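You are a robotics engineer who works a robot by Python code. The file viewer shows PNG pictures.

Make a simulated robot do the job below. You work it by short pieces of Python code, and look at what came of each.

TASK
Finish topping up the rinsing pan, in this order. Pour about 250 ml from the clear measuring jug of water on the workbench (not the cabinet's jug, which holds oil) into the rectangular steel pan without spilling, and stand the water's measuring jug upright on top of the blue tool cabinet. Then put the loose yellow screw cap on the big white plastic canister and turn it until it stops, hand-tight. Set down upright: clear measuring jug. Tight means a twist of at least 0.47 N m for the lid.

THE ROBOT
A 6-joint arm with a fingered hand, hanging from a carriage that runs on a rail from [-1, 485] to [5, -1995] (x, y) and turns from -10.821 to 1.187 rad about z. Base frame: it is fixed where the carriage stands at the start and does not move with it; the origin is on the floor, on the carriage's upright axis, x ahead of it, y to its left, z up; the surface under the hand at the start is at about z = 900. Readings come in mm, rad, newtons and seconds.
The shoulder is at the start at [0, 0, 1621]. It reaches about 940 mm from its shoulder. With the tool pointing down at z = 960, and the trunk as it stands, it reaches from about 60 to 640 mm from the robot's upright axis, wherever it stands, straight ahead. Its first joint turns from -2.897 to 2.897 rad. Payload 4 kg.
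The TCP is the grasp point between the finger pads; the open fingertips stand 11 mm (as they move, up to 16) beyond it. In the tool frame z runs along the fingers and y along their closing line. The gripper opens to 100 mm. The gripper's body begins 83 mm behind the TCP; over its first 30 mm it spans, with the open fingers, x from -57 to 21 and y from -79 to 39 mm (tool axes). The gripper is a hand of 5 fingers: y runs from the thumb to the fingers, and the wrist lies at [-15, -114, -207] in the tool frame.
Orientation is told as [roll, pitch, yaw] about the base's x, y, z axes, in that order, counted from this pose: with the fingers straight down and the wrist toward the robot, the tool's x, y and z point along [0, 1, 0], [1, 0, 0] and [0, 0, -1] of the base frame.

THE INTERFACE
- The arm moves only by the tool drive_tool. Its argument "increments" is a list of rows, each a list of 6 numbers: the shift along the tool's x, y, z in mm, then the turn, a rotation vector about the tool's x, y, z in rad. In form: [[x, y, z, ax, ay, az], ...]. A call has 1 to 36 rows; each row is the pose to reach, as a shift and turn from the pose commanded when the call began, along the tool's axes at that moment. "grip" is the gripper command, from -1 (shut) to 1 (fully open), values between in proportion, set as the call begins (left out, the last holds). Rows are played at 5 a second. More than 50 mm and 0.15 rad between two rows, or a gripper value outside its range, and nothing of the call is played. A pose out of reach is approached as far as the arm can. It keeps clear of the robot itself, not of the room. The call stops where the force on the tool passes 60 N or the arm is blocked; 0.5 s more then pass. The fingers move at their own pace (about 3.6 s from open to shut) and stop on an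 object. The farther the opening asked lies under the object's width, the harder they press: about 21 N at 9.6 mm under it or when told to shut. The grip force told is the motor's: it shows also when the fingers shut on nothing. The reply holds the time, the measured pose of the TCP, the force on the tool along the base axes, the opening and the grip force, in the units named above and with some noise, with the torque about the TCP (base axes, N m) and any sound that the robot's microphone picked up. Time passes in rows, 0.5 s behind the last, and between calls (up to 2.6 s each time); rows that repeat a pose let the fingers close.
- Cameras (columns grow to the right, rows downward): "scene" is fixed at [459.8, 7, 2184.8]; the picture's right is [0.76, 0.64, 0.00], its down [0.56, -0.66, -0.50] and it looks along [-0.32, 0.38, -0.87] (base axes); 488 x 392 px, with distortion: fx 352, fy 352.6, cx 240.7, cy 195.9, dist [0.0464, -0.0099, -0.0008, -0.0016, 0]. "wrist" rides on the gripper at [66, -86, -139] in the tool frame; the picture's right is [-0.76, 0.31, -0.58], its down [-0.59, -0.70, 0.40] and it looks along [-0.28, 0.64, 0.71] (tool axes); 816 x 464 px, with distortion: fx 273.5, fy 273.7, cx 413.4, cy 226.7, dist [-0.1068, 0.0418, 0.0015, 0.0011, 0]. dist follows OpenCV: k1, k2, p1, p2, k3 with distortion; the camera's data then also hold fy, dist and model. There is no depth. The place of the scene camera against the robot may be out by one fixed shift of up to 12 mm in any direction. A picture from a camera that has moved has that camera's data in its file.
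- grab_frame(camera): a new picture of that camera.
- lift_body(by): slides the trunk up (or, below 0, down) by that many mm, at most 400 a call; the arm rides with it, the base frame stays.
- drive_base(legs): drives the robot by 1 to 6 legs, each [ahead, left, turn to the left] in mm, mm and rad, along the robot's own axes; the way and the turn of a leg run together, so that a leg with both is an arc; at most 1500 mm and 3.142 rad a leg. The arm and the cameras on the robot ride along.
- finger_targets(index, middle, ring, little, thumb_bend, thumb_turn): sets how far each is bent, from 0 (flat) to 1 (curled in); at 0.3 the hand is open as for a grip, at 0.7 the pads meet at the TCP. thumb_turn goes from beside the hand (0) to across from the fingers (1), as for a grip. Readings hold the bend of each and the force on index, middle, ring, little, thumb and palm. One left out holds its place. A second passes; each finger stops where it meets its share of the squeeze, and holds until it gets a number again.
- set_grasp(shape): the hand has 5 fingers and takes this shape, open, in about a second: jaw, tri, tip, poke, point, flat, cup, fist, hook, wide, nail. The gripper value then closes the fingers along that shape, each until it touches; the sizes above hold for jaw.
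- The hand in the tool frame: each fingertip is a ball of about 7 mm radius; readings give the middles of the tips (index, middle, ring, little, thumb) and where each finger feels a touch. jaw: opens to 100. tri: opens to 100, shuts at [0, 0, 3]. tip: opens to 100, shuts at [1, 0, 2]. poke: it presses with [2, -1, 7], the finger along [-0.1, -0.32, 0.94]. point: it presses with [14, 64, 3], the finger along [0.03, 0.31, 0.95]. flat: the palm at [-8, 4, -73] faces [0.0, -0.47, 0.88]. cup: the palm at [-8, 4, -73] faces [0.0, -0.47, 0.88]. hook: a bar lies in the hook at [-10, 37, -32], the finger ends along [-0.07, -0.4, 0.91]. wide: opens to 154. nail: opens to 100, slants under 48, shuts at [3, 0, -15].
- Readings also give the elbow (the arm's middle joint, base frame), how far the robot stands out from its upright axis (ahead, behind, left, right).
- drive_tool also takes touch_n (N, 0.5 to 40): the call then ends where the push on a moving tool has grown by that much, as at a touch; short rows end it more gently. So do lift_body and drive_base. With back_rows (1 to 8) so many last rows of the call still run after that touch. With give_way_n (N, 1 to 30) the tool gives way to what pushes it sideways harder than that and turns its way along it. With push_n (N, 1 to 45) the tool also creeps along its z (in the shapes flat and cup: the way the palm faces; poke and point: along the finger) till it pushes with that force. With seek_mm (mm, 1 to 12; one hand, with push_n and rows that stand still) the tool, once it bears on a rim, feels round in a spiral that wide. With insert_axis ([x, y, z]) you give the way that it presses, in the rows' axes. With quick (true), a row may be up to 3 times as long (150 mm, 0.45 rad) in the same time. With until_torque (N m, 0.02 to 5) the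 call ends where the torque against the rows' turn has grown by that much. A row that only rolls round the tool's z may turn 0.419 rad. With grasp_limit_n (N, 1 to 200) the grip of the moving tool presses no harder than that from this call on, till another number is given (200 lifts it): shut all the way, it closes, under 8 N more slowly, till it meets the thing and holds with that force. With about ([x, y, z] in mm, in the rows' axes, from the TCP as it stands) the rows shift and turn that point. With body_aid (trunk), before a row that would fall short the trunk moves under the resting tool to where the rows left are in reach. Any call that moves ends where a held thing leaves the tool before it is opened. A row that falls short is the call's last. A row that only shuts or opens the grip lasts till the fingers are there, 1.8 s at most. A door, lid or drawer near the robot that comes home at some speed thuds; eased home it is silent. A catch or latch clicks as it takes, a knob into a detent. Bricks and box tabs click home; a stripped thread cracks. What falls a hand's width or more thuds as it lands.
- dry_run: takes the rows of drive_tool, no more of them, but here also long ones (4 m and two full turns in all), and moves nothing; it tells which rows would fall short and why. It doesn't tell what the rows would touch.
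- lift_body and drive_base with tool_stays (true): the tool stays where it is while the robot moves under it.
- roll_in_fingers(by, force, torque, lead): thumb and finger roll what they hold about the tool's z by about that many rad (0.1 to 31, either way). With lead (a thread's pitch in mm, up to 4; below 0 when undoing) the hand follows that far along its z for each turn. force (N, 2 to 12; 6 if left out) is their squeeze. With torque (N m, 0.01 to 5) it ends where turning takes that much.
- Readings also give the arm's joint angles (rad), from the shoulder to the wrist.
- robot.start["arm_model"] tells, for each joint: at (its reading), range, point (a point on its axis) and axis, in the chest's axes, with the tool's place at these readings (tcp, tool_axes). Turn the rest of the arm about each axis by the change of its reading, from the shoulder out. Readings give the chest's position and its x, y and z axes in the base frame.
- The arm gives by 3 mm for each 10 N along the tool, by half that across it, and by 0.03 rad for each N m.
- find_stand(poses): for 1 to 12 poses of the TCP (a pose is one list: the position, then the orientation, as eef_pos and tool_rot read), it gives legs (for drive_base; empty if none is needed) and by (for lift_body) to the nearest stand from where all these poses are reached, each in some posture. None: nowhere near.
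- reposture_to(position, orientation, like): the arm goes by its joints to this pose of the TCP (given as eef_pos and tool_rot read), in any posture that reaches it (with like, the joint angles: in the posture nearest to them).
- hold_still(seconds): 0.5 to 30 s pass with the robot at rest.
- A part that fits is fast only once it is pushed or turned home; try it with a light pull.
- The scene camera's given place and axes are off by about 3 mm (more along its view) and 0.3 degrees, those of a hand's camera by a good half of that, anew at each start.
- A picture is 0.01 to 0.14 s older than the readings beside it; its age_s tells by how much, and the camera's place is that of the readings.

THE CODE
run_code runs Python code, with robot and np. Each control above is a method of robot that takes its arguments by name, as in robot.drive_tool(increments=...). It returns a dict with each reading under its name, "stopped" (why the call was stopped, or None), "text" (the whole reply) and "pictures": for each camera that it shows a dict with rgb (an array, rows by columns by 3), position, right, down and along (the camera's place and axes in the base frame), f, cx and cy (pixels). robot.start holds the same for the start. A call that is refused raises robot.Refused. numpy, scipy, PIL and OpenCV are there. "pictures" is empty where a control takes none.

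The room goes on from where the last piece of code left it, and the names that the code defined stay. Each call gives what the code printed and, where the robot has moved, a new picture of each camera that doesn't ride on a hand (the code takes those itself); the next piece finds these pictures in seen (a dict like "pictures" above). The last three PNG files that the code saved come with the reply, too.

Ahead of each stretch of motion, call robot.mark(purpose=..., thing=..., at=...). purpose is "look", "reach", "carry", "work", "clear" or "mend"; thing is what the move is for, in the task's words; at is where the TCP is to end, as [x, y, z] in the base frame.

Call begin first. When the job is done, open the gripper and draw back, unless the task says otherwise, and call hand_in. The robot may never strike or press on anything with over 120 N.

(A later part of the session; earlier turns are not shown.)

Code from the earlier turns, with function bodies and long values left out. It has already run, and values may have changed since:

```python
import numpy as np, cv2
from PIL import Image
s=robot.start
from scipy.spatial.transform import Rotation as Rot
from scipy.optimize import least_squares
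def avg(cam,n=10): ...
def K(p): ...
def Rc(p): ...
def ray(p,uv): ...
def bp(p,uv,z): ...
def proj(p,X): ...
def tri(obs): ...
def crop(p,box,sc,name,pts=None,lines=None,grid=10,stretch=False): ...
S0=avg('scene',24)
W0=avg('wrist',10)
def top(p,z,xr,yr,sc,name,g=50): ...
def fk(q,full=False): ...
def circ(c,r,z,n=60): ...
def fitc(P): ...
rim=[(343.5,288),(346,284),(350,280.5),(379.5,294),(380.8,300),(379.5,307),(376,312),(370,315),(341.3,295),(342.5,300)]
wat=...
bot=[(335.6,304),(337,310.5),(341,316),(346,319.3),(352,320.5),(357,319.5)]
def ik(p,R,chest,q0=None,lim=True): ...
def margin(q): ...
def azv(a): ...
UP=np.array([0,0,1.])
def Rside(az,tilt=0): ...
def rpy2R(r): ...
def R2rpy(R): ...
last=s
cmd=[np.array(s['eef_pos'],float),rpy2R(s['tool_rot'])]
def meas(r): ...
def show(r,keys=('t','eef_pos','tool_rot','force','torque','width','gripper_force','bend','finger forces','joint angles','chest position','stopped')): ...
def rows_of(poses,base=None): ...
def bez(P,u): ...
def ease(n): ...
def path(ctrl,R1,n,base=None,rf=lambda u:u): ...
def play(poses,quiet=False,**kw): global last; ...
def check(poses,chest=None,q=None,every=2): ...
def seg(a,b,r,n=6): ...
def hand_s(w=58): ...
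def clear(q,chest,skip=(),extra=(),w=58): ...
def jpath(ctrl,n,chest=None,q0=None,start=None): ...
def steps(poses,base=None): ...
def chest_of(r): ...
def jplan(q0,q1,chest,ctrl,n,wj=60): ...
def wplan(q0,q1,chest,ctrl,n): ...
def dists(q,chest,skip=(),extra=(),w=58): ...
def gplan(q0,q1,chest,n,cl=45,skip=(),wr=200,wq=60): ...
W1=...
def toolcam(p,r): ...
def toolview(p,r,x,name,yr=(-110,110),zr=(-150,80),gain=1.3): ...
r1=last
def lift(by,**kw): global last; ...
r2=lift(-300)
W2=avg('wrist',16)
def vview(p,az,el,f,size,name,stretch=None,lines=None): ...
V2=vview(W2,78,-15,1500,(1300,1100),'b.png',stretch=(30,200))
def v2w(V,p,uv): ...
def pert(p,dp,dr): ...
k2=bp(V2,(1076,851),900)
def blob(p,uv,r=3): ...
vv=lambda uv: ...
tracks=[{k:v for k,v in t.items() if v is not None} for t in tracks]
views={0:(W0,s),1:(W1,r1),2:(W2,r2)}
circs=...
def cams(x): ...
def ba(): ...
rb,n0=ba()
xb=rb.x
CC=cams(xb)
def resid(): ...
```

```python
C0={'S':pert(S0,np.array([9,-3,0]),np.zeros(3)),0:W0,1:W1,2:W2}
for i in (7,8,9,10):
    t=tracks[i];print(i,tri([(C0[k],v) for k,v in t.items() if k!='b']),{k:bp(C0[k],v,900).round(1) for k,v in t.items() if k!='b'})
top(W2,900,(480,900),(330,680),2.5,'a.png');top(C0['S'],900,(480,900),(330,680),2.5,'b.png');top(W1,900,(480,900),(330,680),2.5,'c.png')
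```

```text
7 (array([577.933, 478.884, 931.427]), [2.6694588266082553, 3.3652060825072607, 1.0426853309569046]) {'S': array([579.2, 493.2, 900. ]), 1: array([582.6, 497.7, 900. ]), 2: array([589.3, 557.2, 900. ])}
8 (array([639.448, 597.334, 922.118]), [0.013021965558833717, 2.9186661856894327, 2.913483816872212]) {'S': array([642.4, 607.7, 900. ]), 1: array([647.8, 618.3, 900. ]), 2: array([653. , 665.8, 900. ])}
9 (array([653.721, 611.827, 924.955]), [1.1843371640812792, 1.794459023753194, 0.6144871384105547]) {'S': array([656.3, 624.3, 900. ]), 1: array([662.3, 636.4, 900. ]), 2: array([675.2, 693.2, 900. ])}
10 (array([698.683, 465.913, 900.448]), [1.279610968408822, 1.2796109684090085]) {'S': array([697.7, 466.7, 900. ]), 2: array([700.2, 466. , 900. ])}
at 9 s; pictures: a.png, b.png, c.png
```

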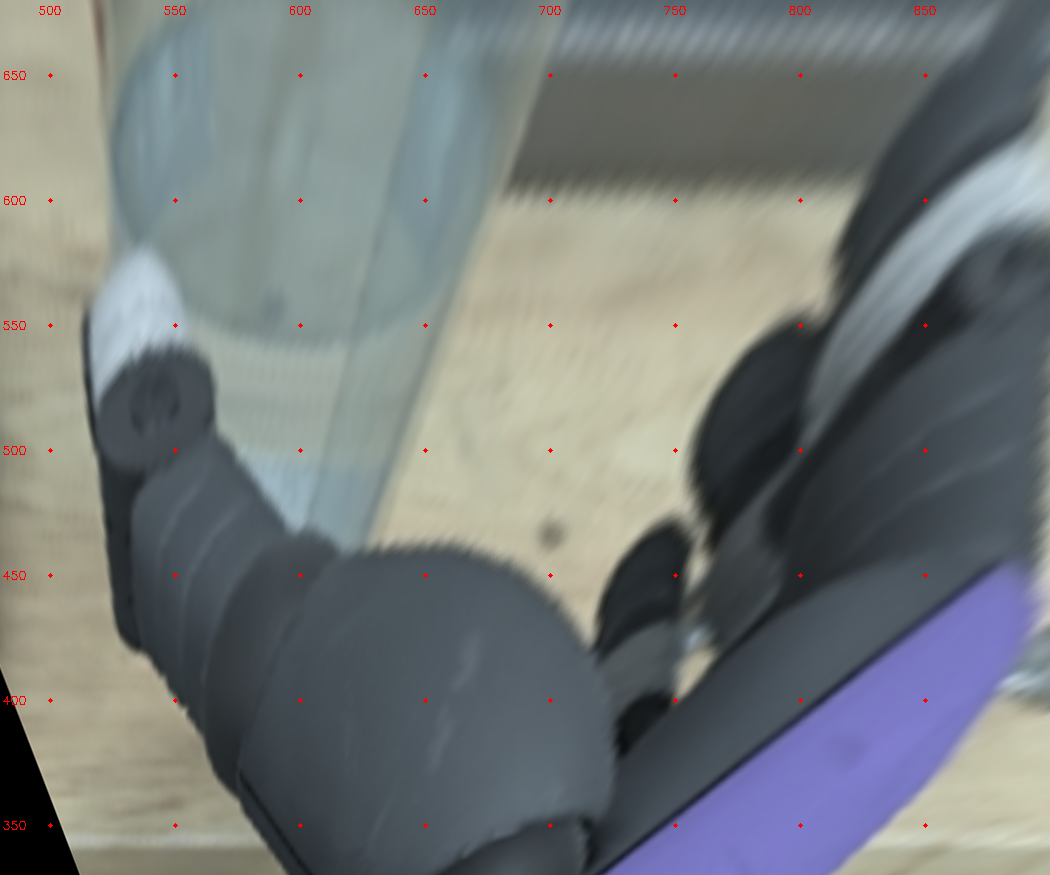

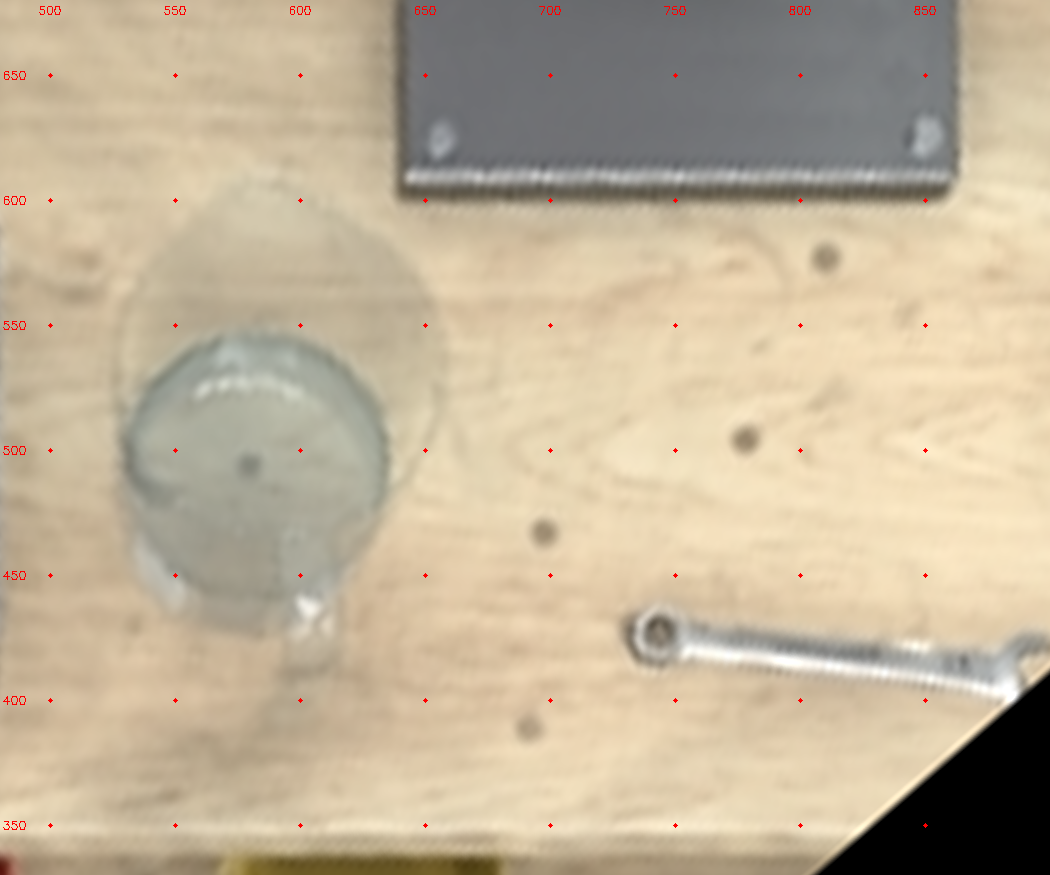

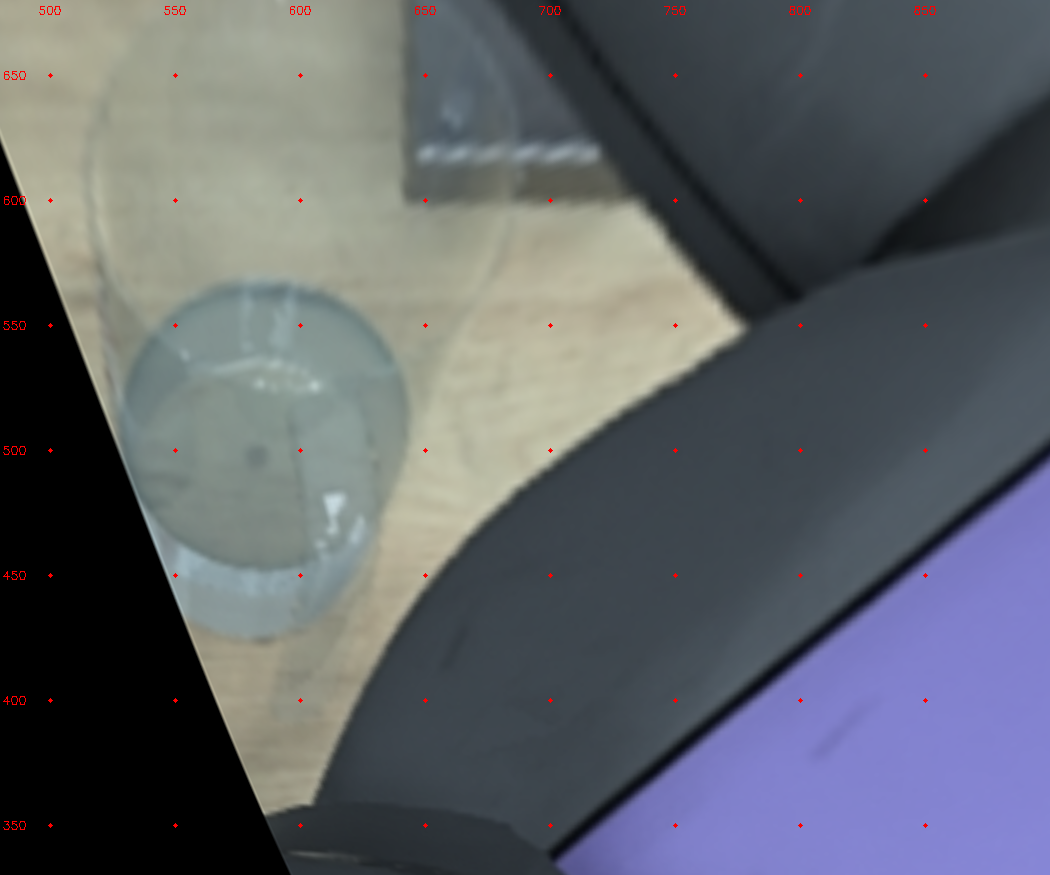

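```python
del tracks[7]
rb,n0=ba();xb=rb.x;CC=cams(xb)
print(xb[:12],'bench',xb[n0],xb[n0+1:n0+9],np.sqrt(np.mean(rb.fun**2)),np.abs(rb.fun).max());resid()
JC=xb[n0+1:n0+3].copy();ZR=xb[n0+3];ZB=xb[n0]
print('spout',bp(CC['S'],(368.5,277.8),ZR)[:2]-JC,bp(CC[1],(450.3,394),ZR)[:2]-JC)
print('bottom',fitc(np.r_[bp(CC['S'],bot,ZB+3),bp(CC[1],[(578,438),(576,425),(576.5,451),(571,461)],ZB+3)]))
def planeview(p,o,a,b,ar,br,sc,stretch):
    A,B=np.meshgrid(np.arange(*ar,1/sc),np.arange(br[1],br[0],-1/sc))
    uv=proj(p,np.array(o)+A.reshape(-1,1)*a+B.reshape(-1,1)*b).reshape(*A.shape,2).astype(np.float32)
    im=cv2.remap(p['f32'],uv[...,0],uv[...,1],cv2.INTER_CUBIC);im=np.clip((im-stretch[0])/(stretch[1]-stretch[0])*255,0,255).astype(np.uint8)
    for x in range(ar[0]//20*20+20,ar[1],20):
        cv2.putText(im,str(x),(int((x-ar[0])*sc)-10,12),0,.4,(255,0,0))
        for y in range(br[0]//20*20+20,br[1],20): cv2.circle(im,(int((x-ar[0])*sc),int((br[1]-y)*sc)),2,(255,0,0),-1);cv2.putText(im,str(y),(0,int((br[1]-y)*sc)),0,.4,(255,0,0))
    return im
AZ=100
o=np.r_[JC,1015]
Image.fromarray(np.hstack([planeview(CC['S'],o,azv(AZ-90),azv(AZ),(-75,75),(-130,90),5,(110,225)),planeview(CC[1],o,azv(AZ-90),azv(AZ),(-75,75),(-130,90),5,(85,175))])).save('a.png')
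Image.fromarray(planeview(CC[2],np.r_[JC,ZB]-80*azv(AZ),azv(AZ-90),UP,(-90,40),(0,160),7,(60,200))).save('b.png')
```

```text
[ 6.968 -2.242 -0.685 -0.002 -0.001 -0.003 -0.886 -0.095  0.63   0.    -0.001  0.002] bench 899.9189747379439 [ 577.97   470.657 1044.945   59.722  578.     470.74   951.631   51.464] 0.5457244819893022 1.8519109220831353
0 [121.4 736.9 899.9] {'S': array([-0. ,  0.1]), 0: array([-0., -0.])}
1 [277.4 643.5 899.9] {'S': array([0.1, 0.1]), 0: array([-0. ,  0.1])}
2 [ 282.3  540.4 1006.5] {'S': array([-0.3, -0. ]), 0: array([-0. , -0.1])}
3 [ 474.   542.2 1009.2] {'S': array([ 0.8, -0.1]), 0: array([ 0.4, -0.5]), 2: array([0.1, 0.5])}
4 [ 379.1  757.4 1198.5] {'S': array([ 0.3, -0.3]), 0: array([0. , 0.1])}
5 [303.3 589.2 942.1] {'S': array([ 0.7, -0. ]), 0: array([0. , 0.3])}
6 [456.6 588.6 946.1] {'S': array([ 0.7, -0.1]), 0: array([0. , 0.3])}
7 [638.2 595.8 921.4] {'S': array([-0.4, -0.7]), 1: array([-0.3,  0.8]), 2: array([ 0.5, -1.5])}
8 [652.7 610.4 923.7] {'S': array([-0.1, -0.4]), 1: array([0.1, 0.1]), 2: array([ 0.1, -0.2])}
9 [698.2 463.3 899.9] {'S': array([-0.,  0.]), 2: array([-0., -0.])}
spout [-13.254  68.136] [-11.903  71.792]
bottom (array([576.884, 470.532]), np.float64(47.3875552458882), np.float64(0.6327356593636296))
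at 9 s; pictures: a.png, b.png
```

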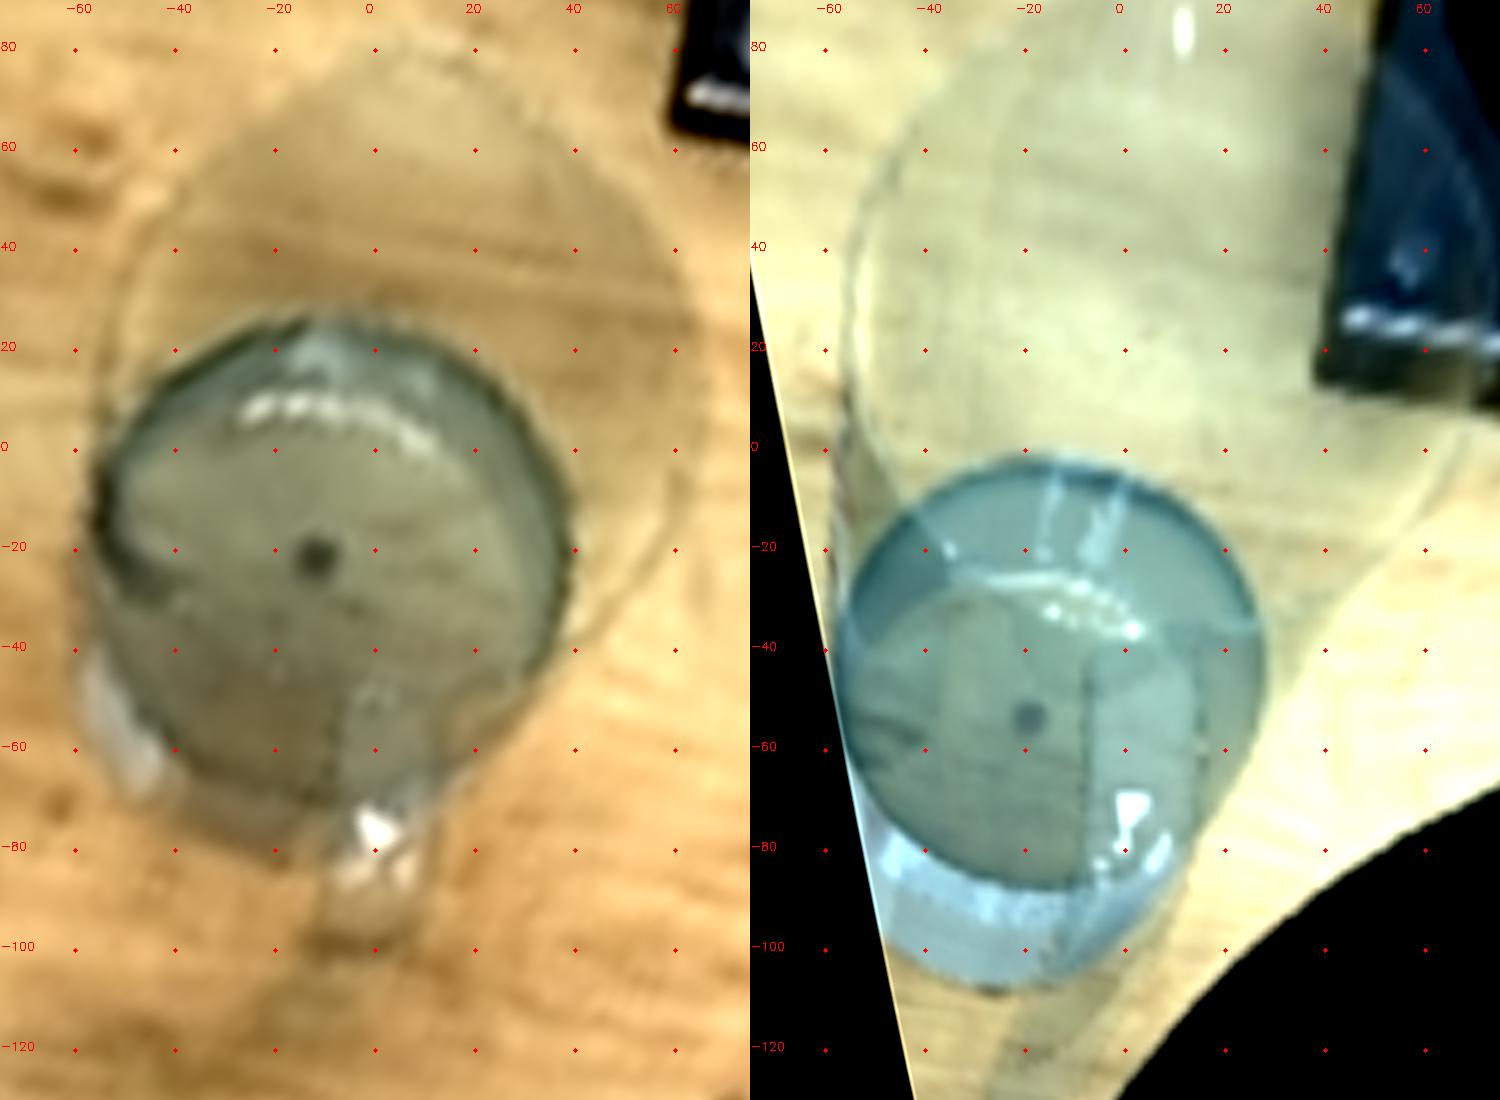

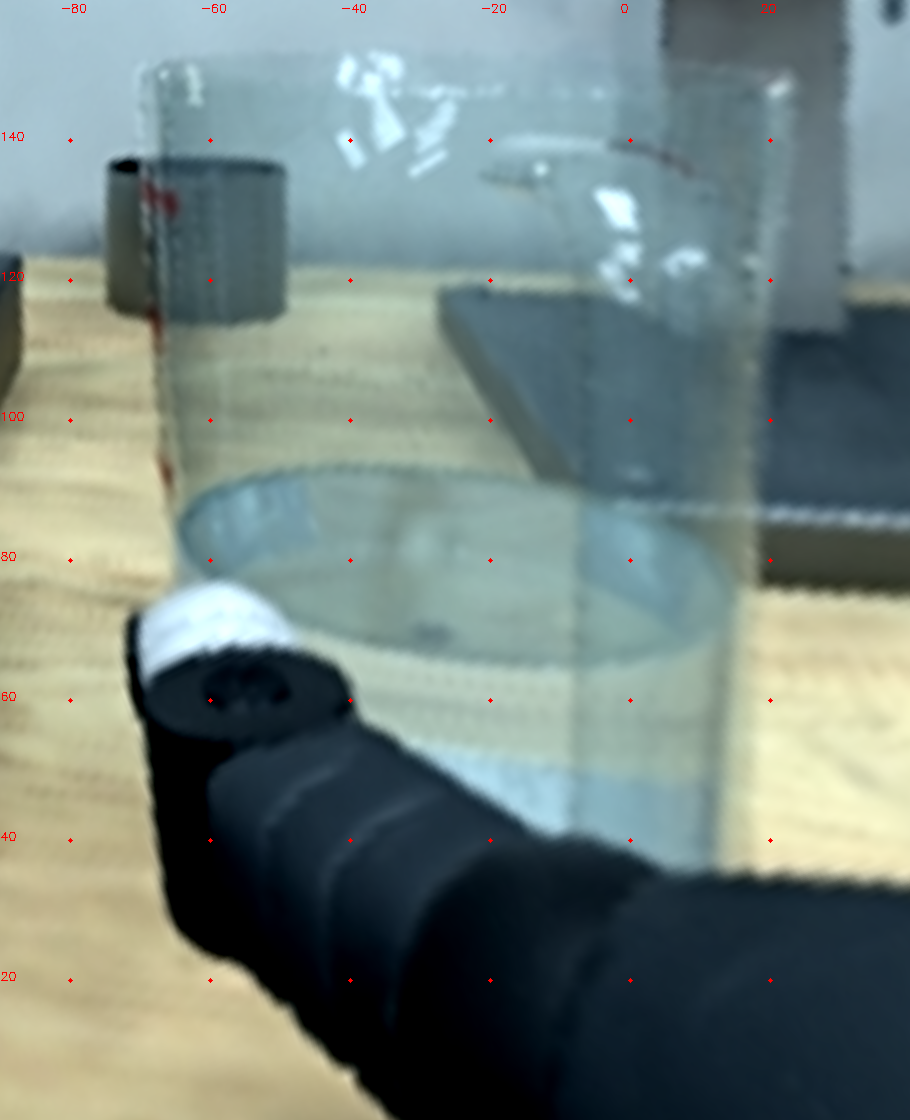

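```python
AZ=100.3
RG_=Rside(AZ)
def tcp_for(cy,cz,h): return np.r_[JC,900+h]-RG_[:,1]*cy-RG_[:,2]*cz
pg=tcp_for(-2,30,82)
robot.mark(purpose='reach',thing='clear measuring jug of water',at=[float(a) for a in tcp_for(-2,19,82)])
r=robot.set_grasp(shape='wide');last=r;show(r);print(r['fingertips'])
cmd[:]=[np.array([592.3,319.7,996.8]),Rside(100)]
P=path([tcp_for(-2,100,82),pg],RG_,10)
r3=play(P+[P[-1]]*10,grip=0.66)
print(r3['text'])
W3=avg('wrist',16);S3=avg('scene',16)
def calS(p): return pert(p,xb[:3],xb[3:6])
def calW(p,r):
    Rt=meas(r)[1];return pert(p,Rt@xb[6:9],Rt@xb[9:12])
crop(W3,(0,0,816,464),2,'a.png',grid=50)
toolview(calS(S3),r3,10,'b.png',gain=1.1)
```

```text
t=9.8; eef_pos=[592.2, 319.6, 996.5]; tool_rot=[1.573, 0.004, 0.175]; force=[-0.7, 0.3, 0.5]; torque=[-0.02, 0.02, -0.02]; width=151.2; gripper_force=0.0; bend=[0.11, 0.15, 0.13, 0.0, 0.0, 1.0]; finger forces=[0.1, 0.0, 0.0, 0.0, 0.0, 0.1]; joint angles=[-0.054, 0.571, 0.0, 0.963, -1.044, 0.019, 1.543]; chest position=[1.0, -0.6, 1320.6]; stopped=None
[[6.3, 82.0, -18.4], [-11.3, 81.8, -14.1], [-27.8, 81.1, -17.1], [-45.7, 74.9, -40.2], [-0.4, -85.2, -12.7]]
t=14.0; eef_pos=[584.5, 441.2, 981.7]; tool_rot=[1.573, 0.004, 0.175]; force=[-0.3, 0.5, -0.9]; torque=[0.01, 0.01, 0.01]; width=127.7; gripper_force=0.0; bend=[0.22, 0.22, 0.21, 0.12, 0.0, 1.0]; finger forces=[0.0, 0.0, 0.1, 0.0, 0.1, 0.1]; joint angles=[-0.304, 0.653, 0.0, 0.764, -0.803, 0.106, 1.464]; chest position=[1.0, -0.6, 1320.6]; stopped=None
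t: 14.0
eef_pos: [584.5, 441.2, 981.7]
tool_rot: [1.573, 0.004, 0.175]
force: [-0.3, 0.5, -0.9]
mean force: [0.1, 0.05, 0.04]
torque: [0.01, 0.01, 0.01]
width: 127.7
gripper_force: 0.0
shape: wide
bend: [0.22, 0.22, 0.21, 0.12, 0.0, 1.0]
finger forces: [0.0, 0.0, 0.1, 0.0, 0.1, 0.1]
fingertips: [[5.8, 70.2, -9.0], [-11.1, 71.0, -4.8], [-27.8, 71.9, -9.4], [-43.8, 65.3, -30.2], [0.1, -72.4, -3.9]]
joint angles: [-0.304, 0.653, 0.0, 0.764, -0.803, 0.106, 1.464]
elbow: [243.1, 74.9, 1050.6]
joints allow a turn about the tool's z of: [1.222, -0.175]
trunk travel left (down, up): [-274.0, 326.0]
robot x, y, heading: [1.5, 1.4, 0.0]
stands out: [673.0, 95.0, 456.0, 94.0]
chest position: [1.0, -0.6, 1320.6]
chest axes: [[1.0, 0.0, 0.0], [0.0, 1.0, 0.0], [0.0, 0.0, 1.0]]
at 14 s; pictures: scene, a.png, b.png
```

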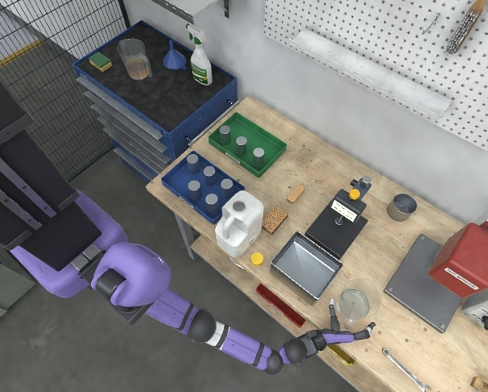

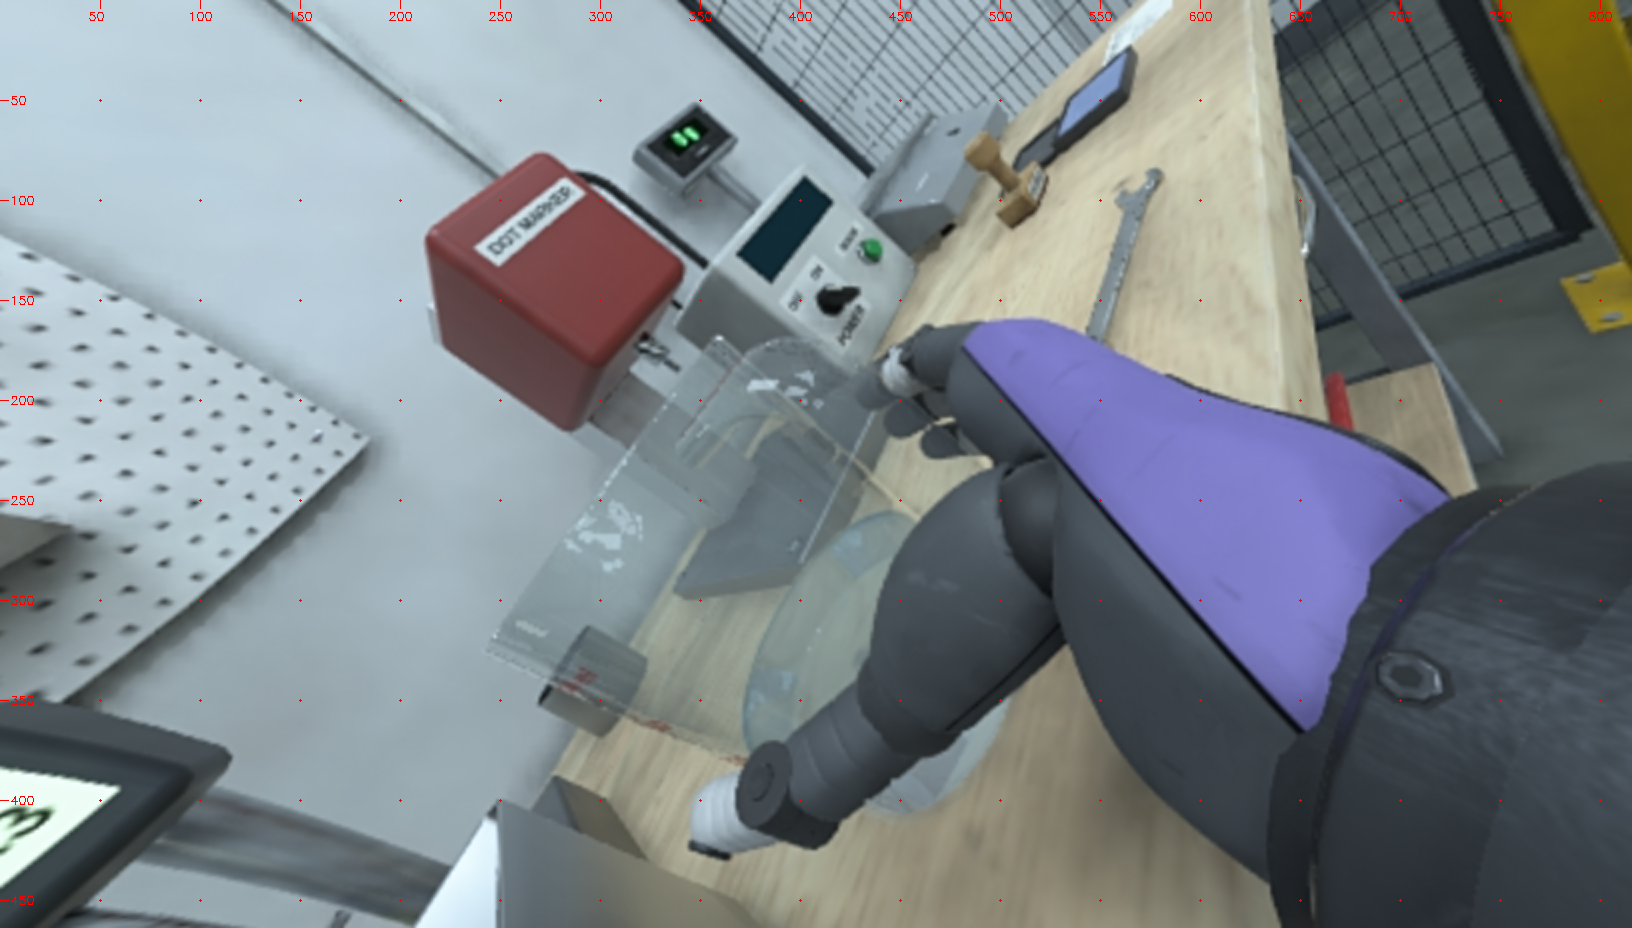

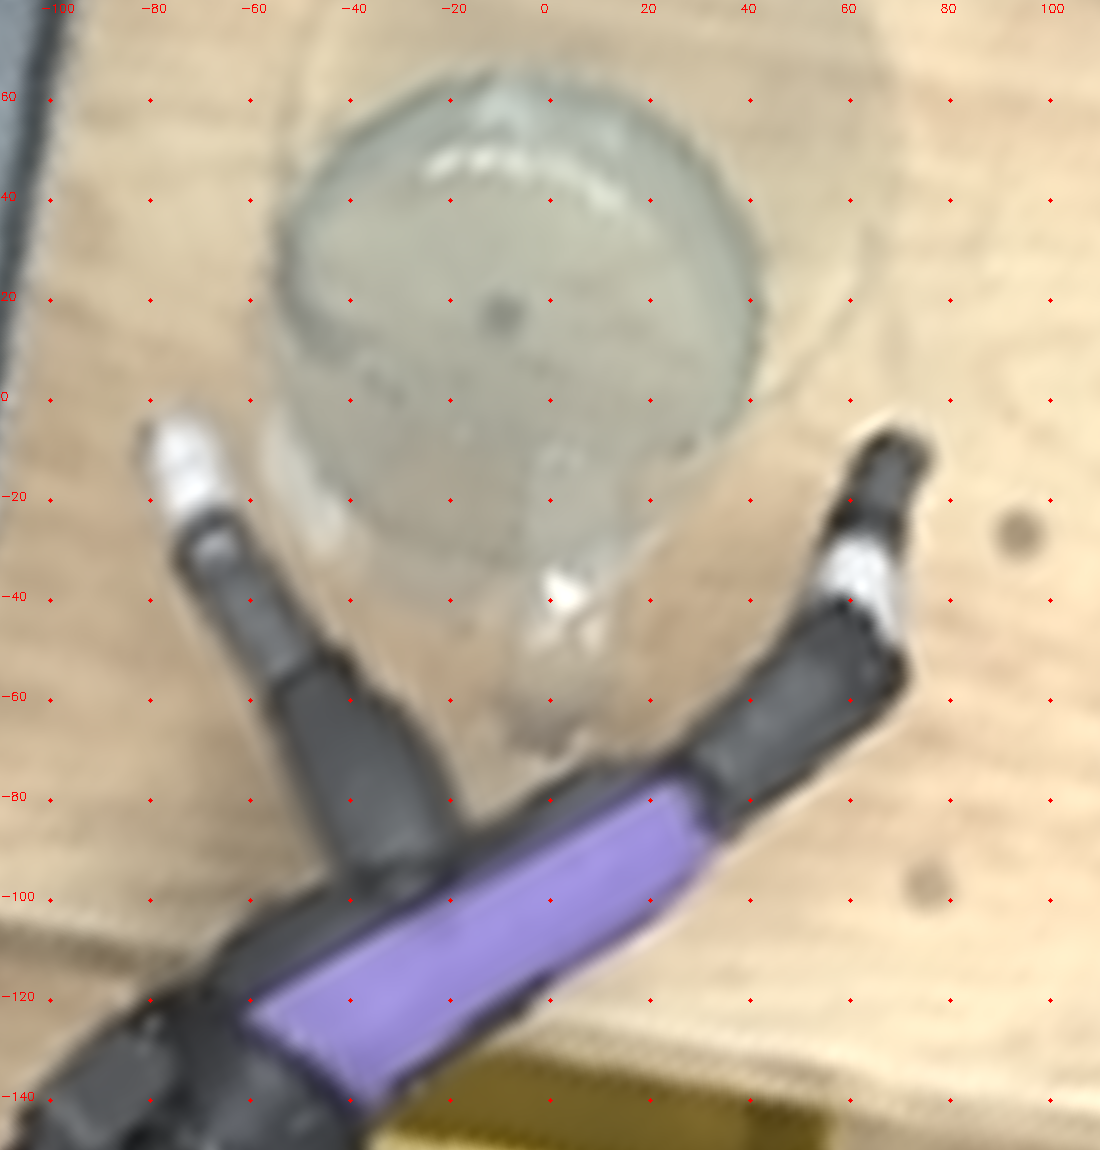

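```python
C3=calW(W3,r3)
Image.fromarray(planeview(C3,np.r_[JC,900],-azv(AZ),UP,(0,125),(40,160),8,(50,190))).save('a.png')
L=[circ(JC,59.7,1045),circ(JC,51.5,951.6),circ(JC,47.4,902)]
V3=vview(C3,62,-18,900,(1400,1100),'b.png',stretch=(40,200))
V3=vview(C3,62,-18,900,(1400,1100),'c.png',stretch=(40,200),lines=L)
print(C3['position'])
```

```text
[ 525.093  289.105 1045.316]
at 14 s; pictures: a.png, b.png, c.png
```

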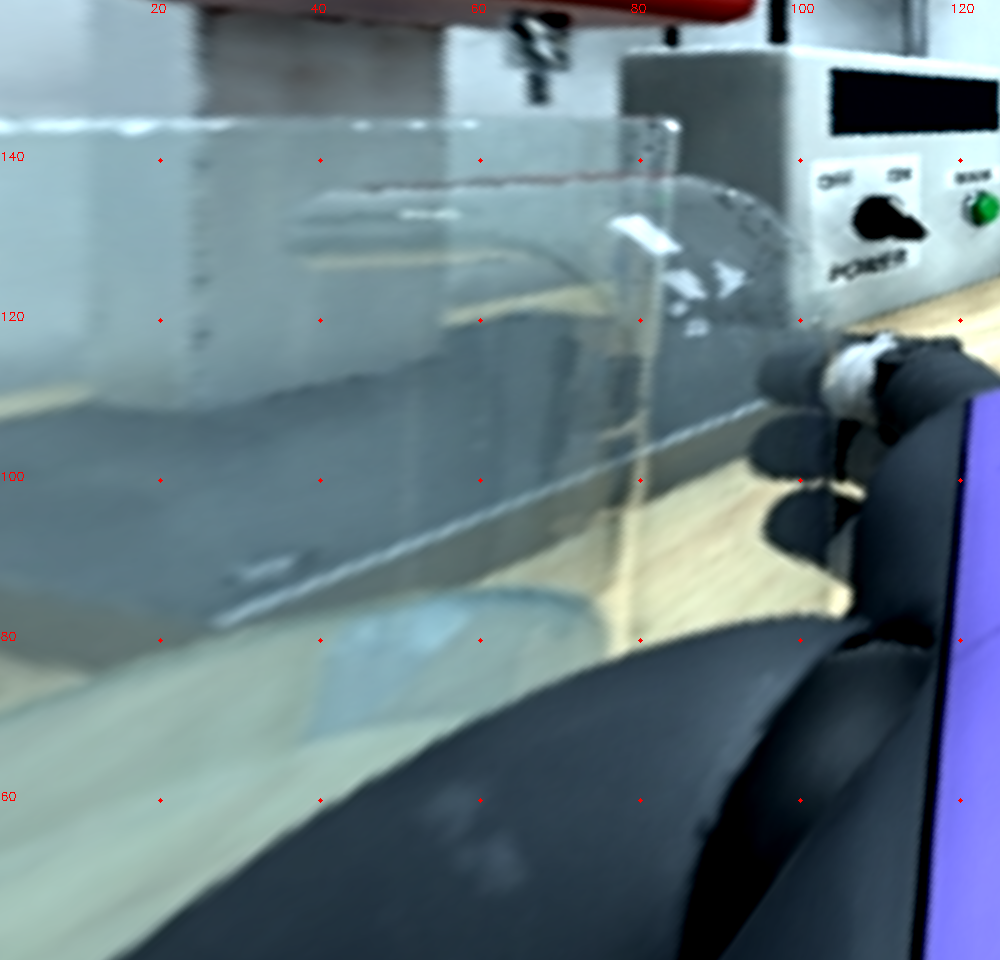

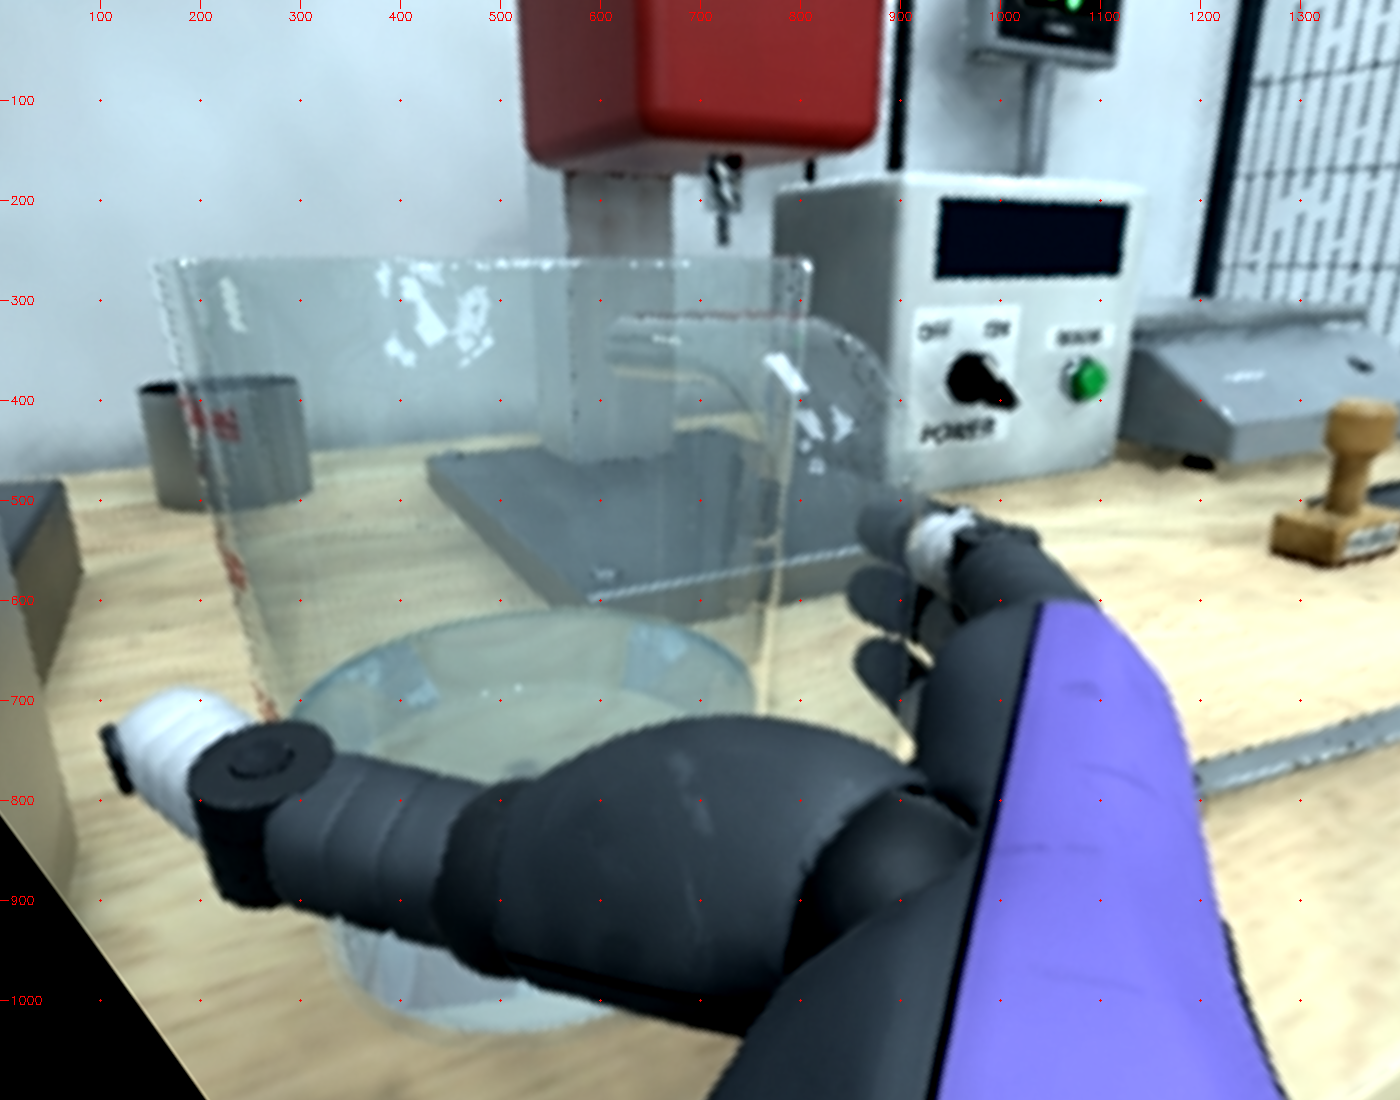

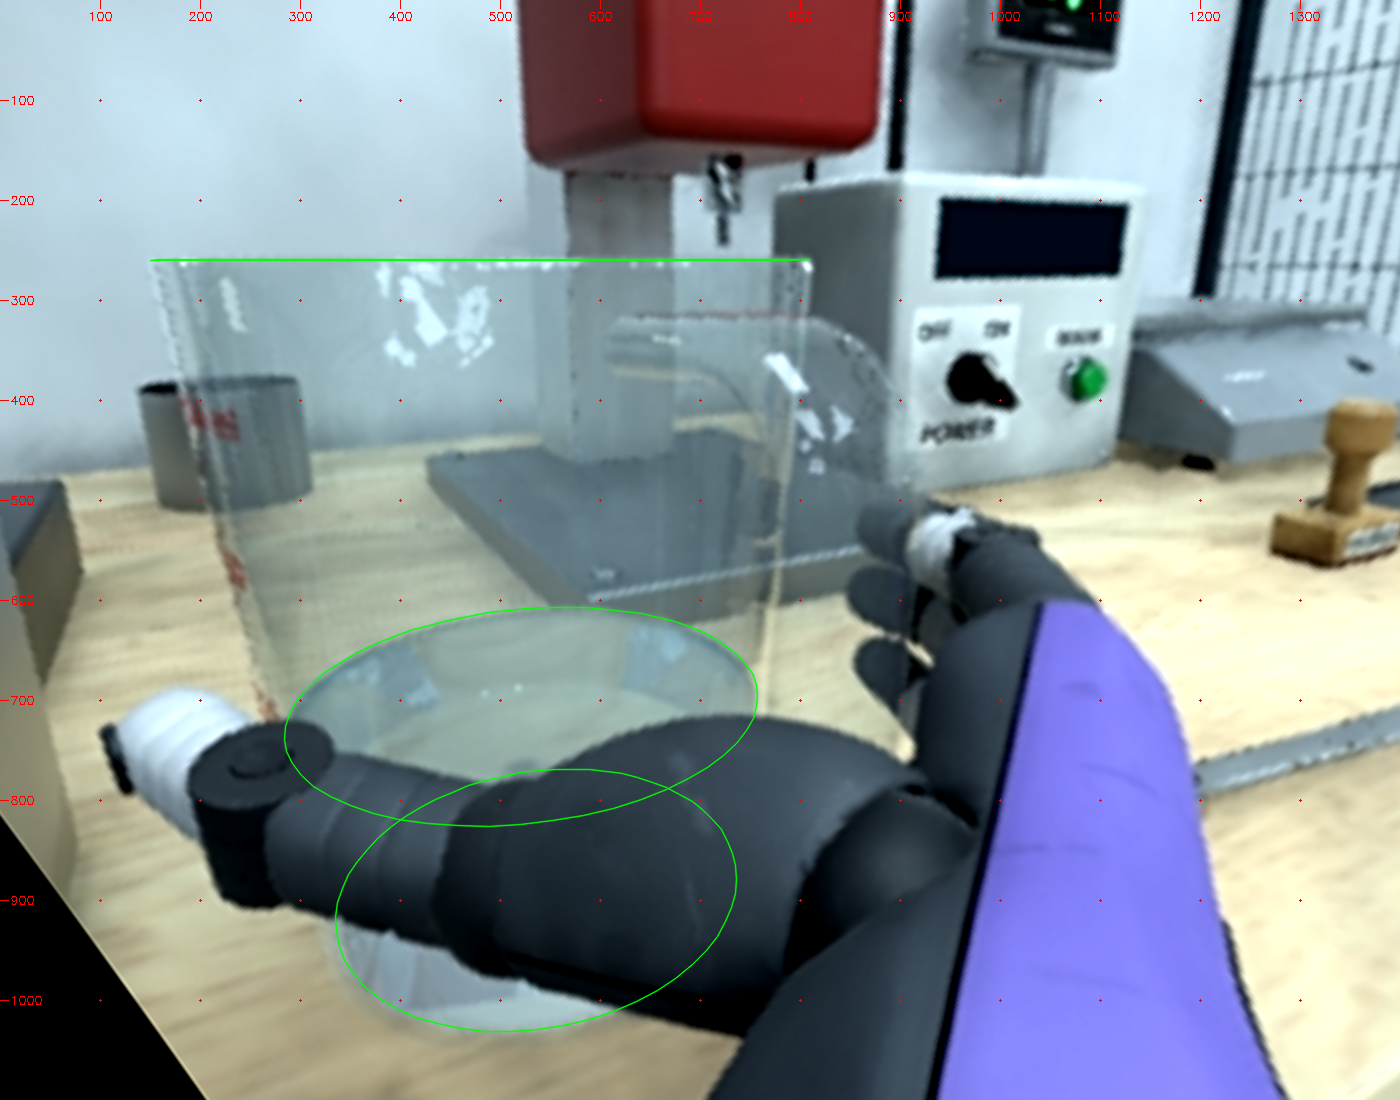

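```python
RG_=Rside(103.0)
pg=tcp_for(-0.5,20.5,82)
P=path([pg],RG_,7)
r=play(P,touch_n=1.5);print(r['text'])
print('jug axis in tool',meas(r)[1].T@(np.r_[JC,982]-meas(r)[0]))
```

```text
t=15.7; eef_pos=[583.8, 450.5, 980.2]; tool_rot=[1.572, 0.002, 0.223]; force=[0.0, -0.8, -0.1]; torque=[-0.01, 0.02, 0.04]; width=127.7; gripper_force=0.1; bend=[0.22, 0.22, 0.21, 0.12, 0.0, 1.0]; finger forces=[0.1, 0.0, 0.0, 0.0, 0.0, 0.0]; joint angles=[-0.302, 0.735, 0.0, 0.606, -0.859, 0.152, 1.398]; chest position=[1.2, -0.5, 1320.6]; stopped=None
t: 15.7
eef_pos: [583.8, 450.5, 980.2]
tool_rot: [1.572, 0.002, 0.223]
force: [0.0, -0.8, -0.1]
torque: [-0.01, 0.02, 0.04]
width: 127.7
gripper_force: 0.1
shape: wide
bend: [0.22, 0.22, 0.21, 0.12, 0.0, 1.0]
finger forces: [0.1, 0.0, 0.0, 0.0, 0.0, 0.0]
fingertips: [[5.8, 70.2, -9.0], [-11.1, 71.0, -4.8], [-27.8, 71.9, -9.4], [-43.8, 65.3, -30.2], [0.1, -72.4, -3.9]]
joint angles: [-0.302, 0.735, 0.0, 0.606, -0.859, 0.152, 1.398]
elbow: [264.9, 82.0, 1071.4]
joints allow a turn about the tool's z of: [1.047, 0.0]
trunk travel left (down, up): [-274.0, 326.0]
robot x, y, heading: [1.5, 1.4, 0.0]
stands out: [673.0, 95.0, 469.0, 94.0]
chest position: [1.2, -0.5, 1320.6]
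chest axes: [[1.0, 0.0, 0.0003], [0.0, 1.0, 0.0001], [-0.0003, -0.0001, 1.0]]
jug axis in tool [ 1.772 -1.231 20.949]
at 16 s; pictures: scene
```

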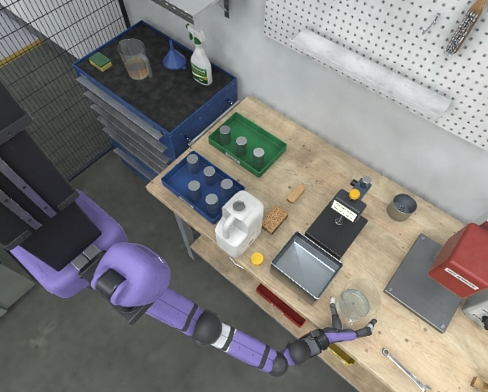

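```python
r4=last;W4=avg('wrist',16);S4=avg('scene',16)
C4=calW(W4,r4)
V4=vview(C4,62,-18,900,(1400,1100),'a.png',stretch=(40,200),lines=L)
toolview(calS(S4),r4,10,'b.png',gain=1.1)
```

```text
at 16 s; pictures: a.png, b.png
```

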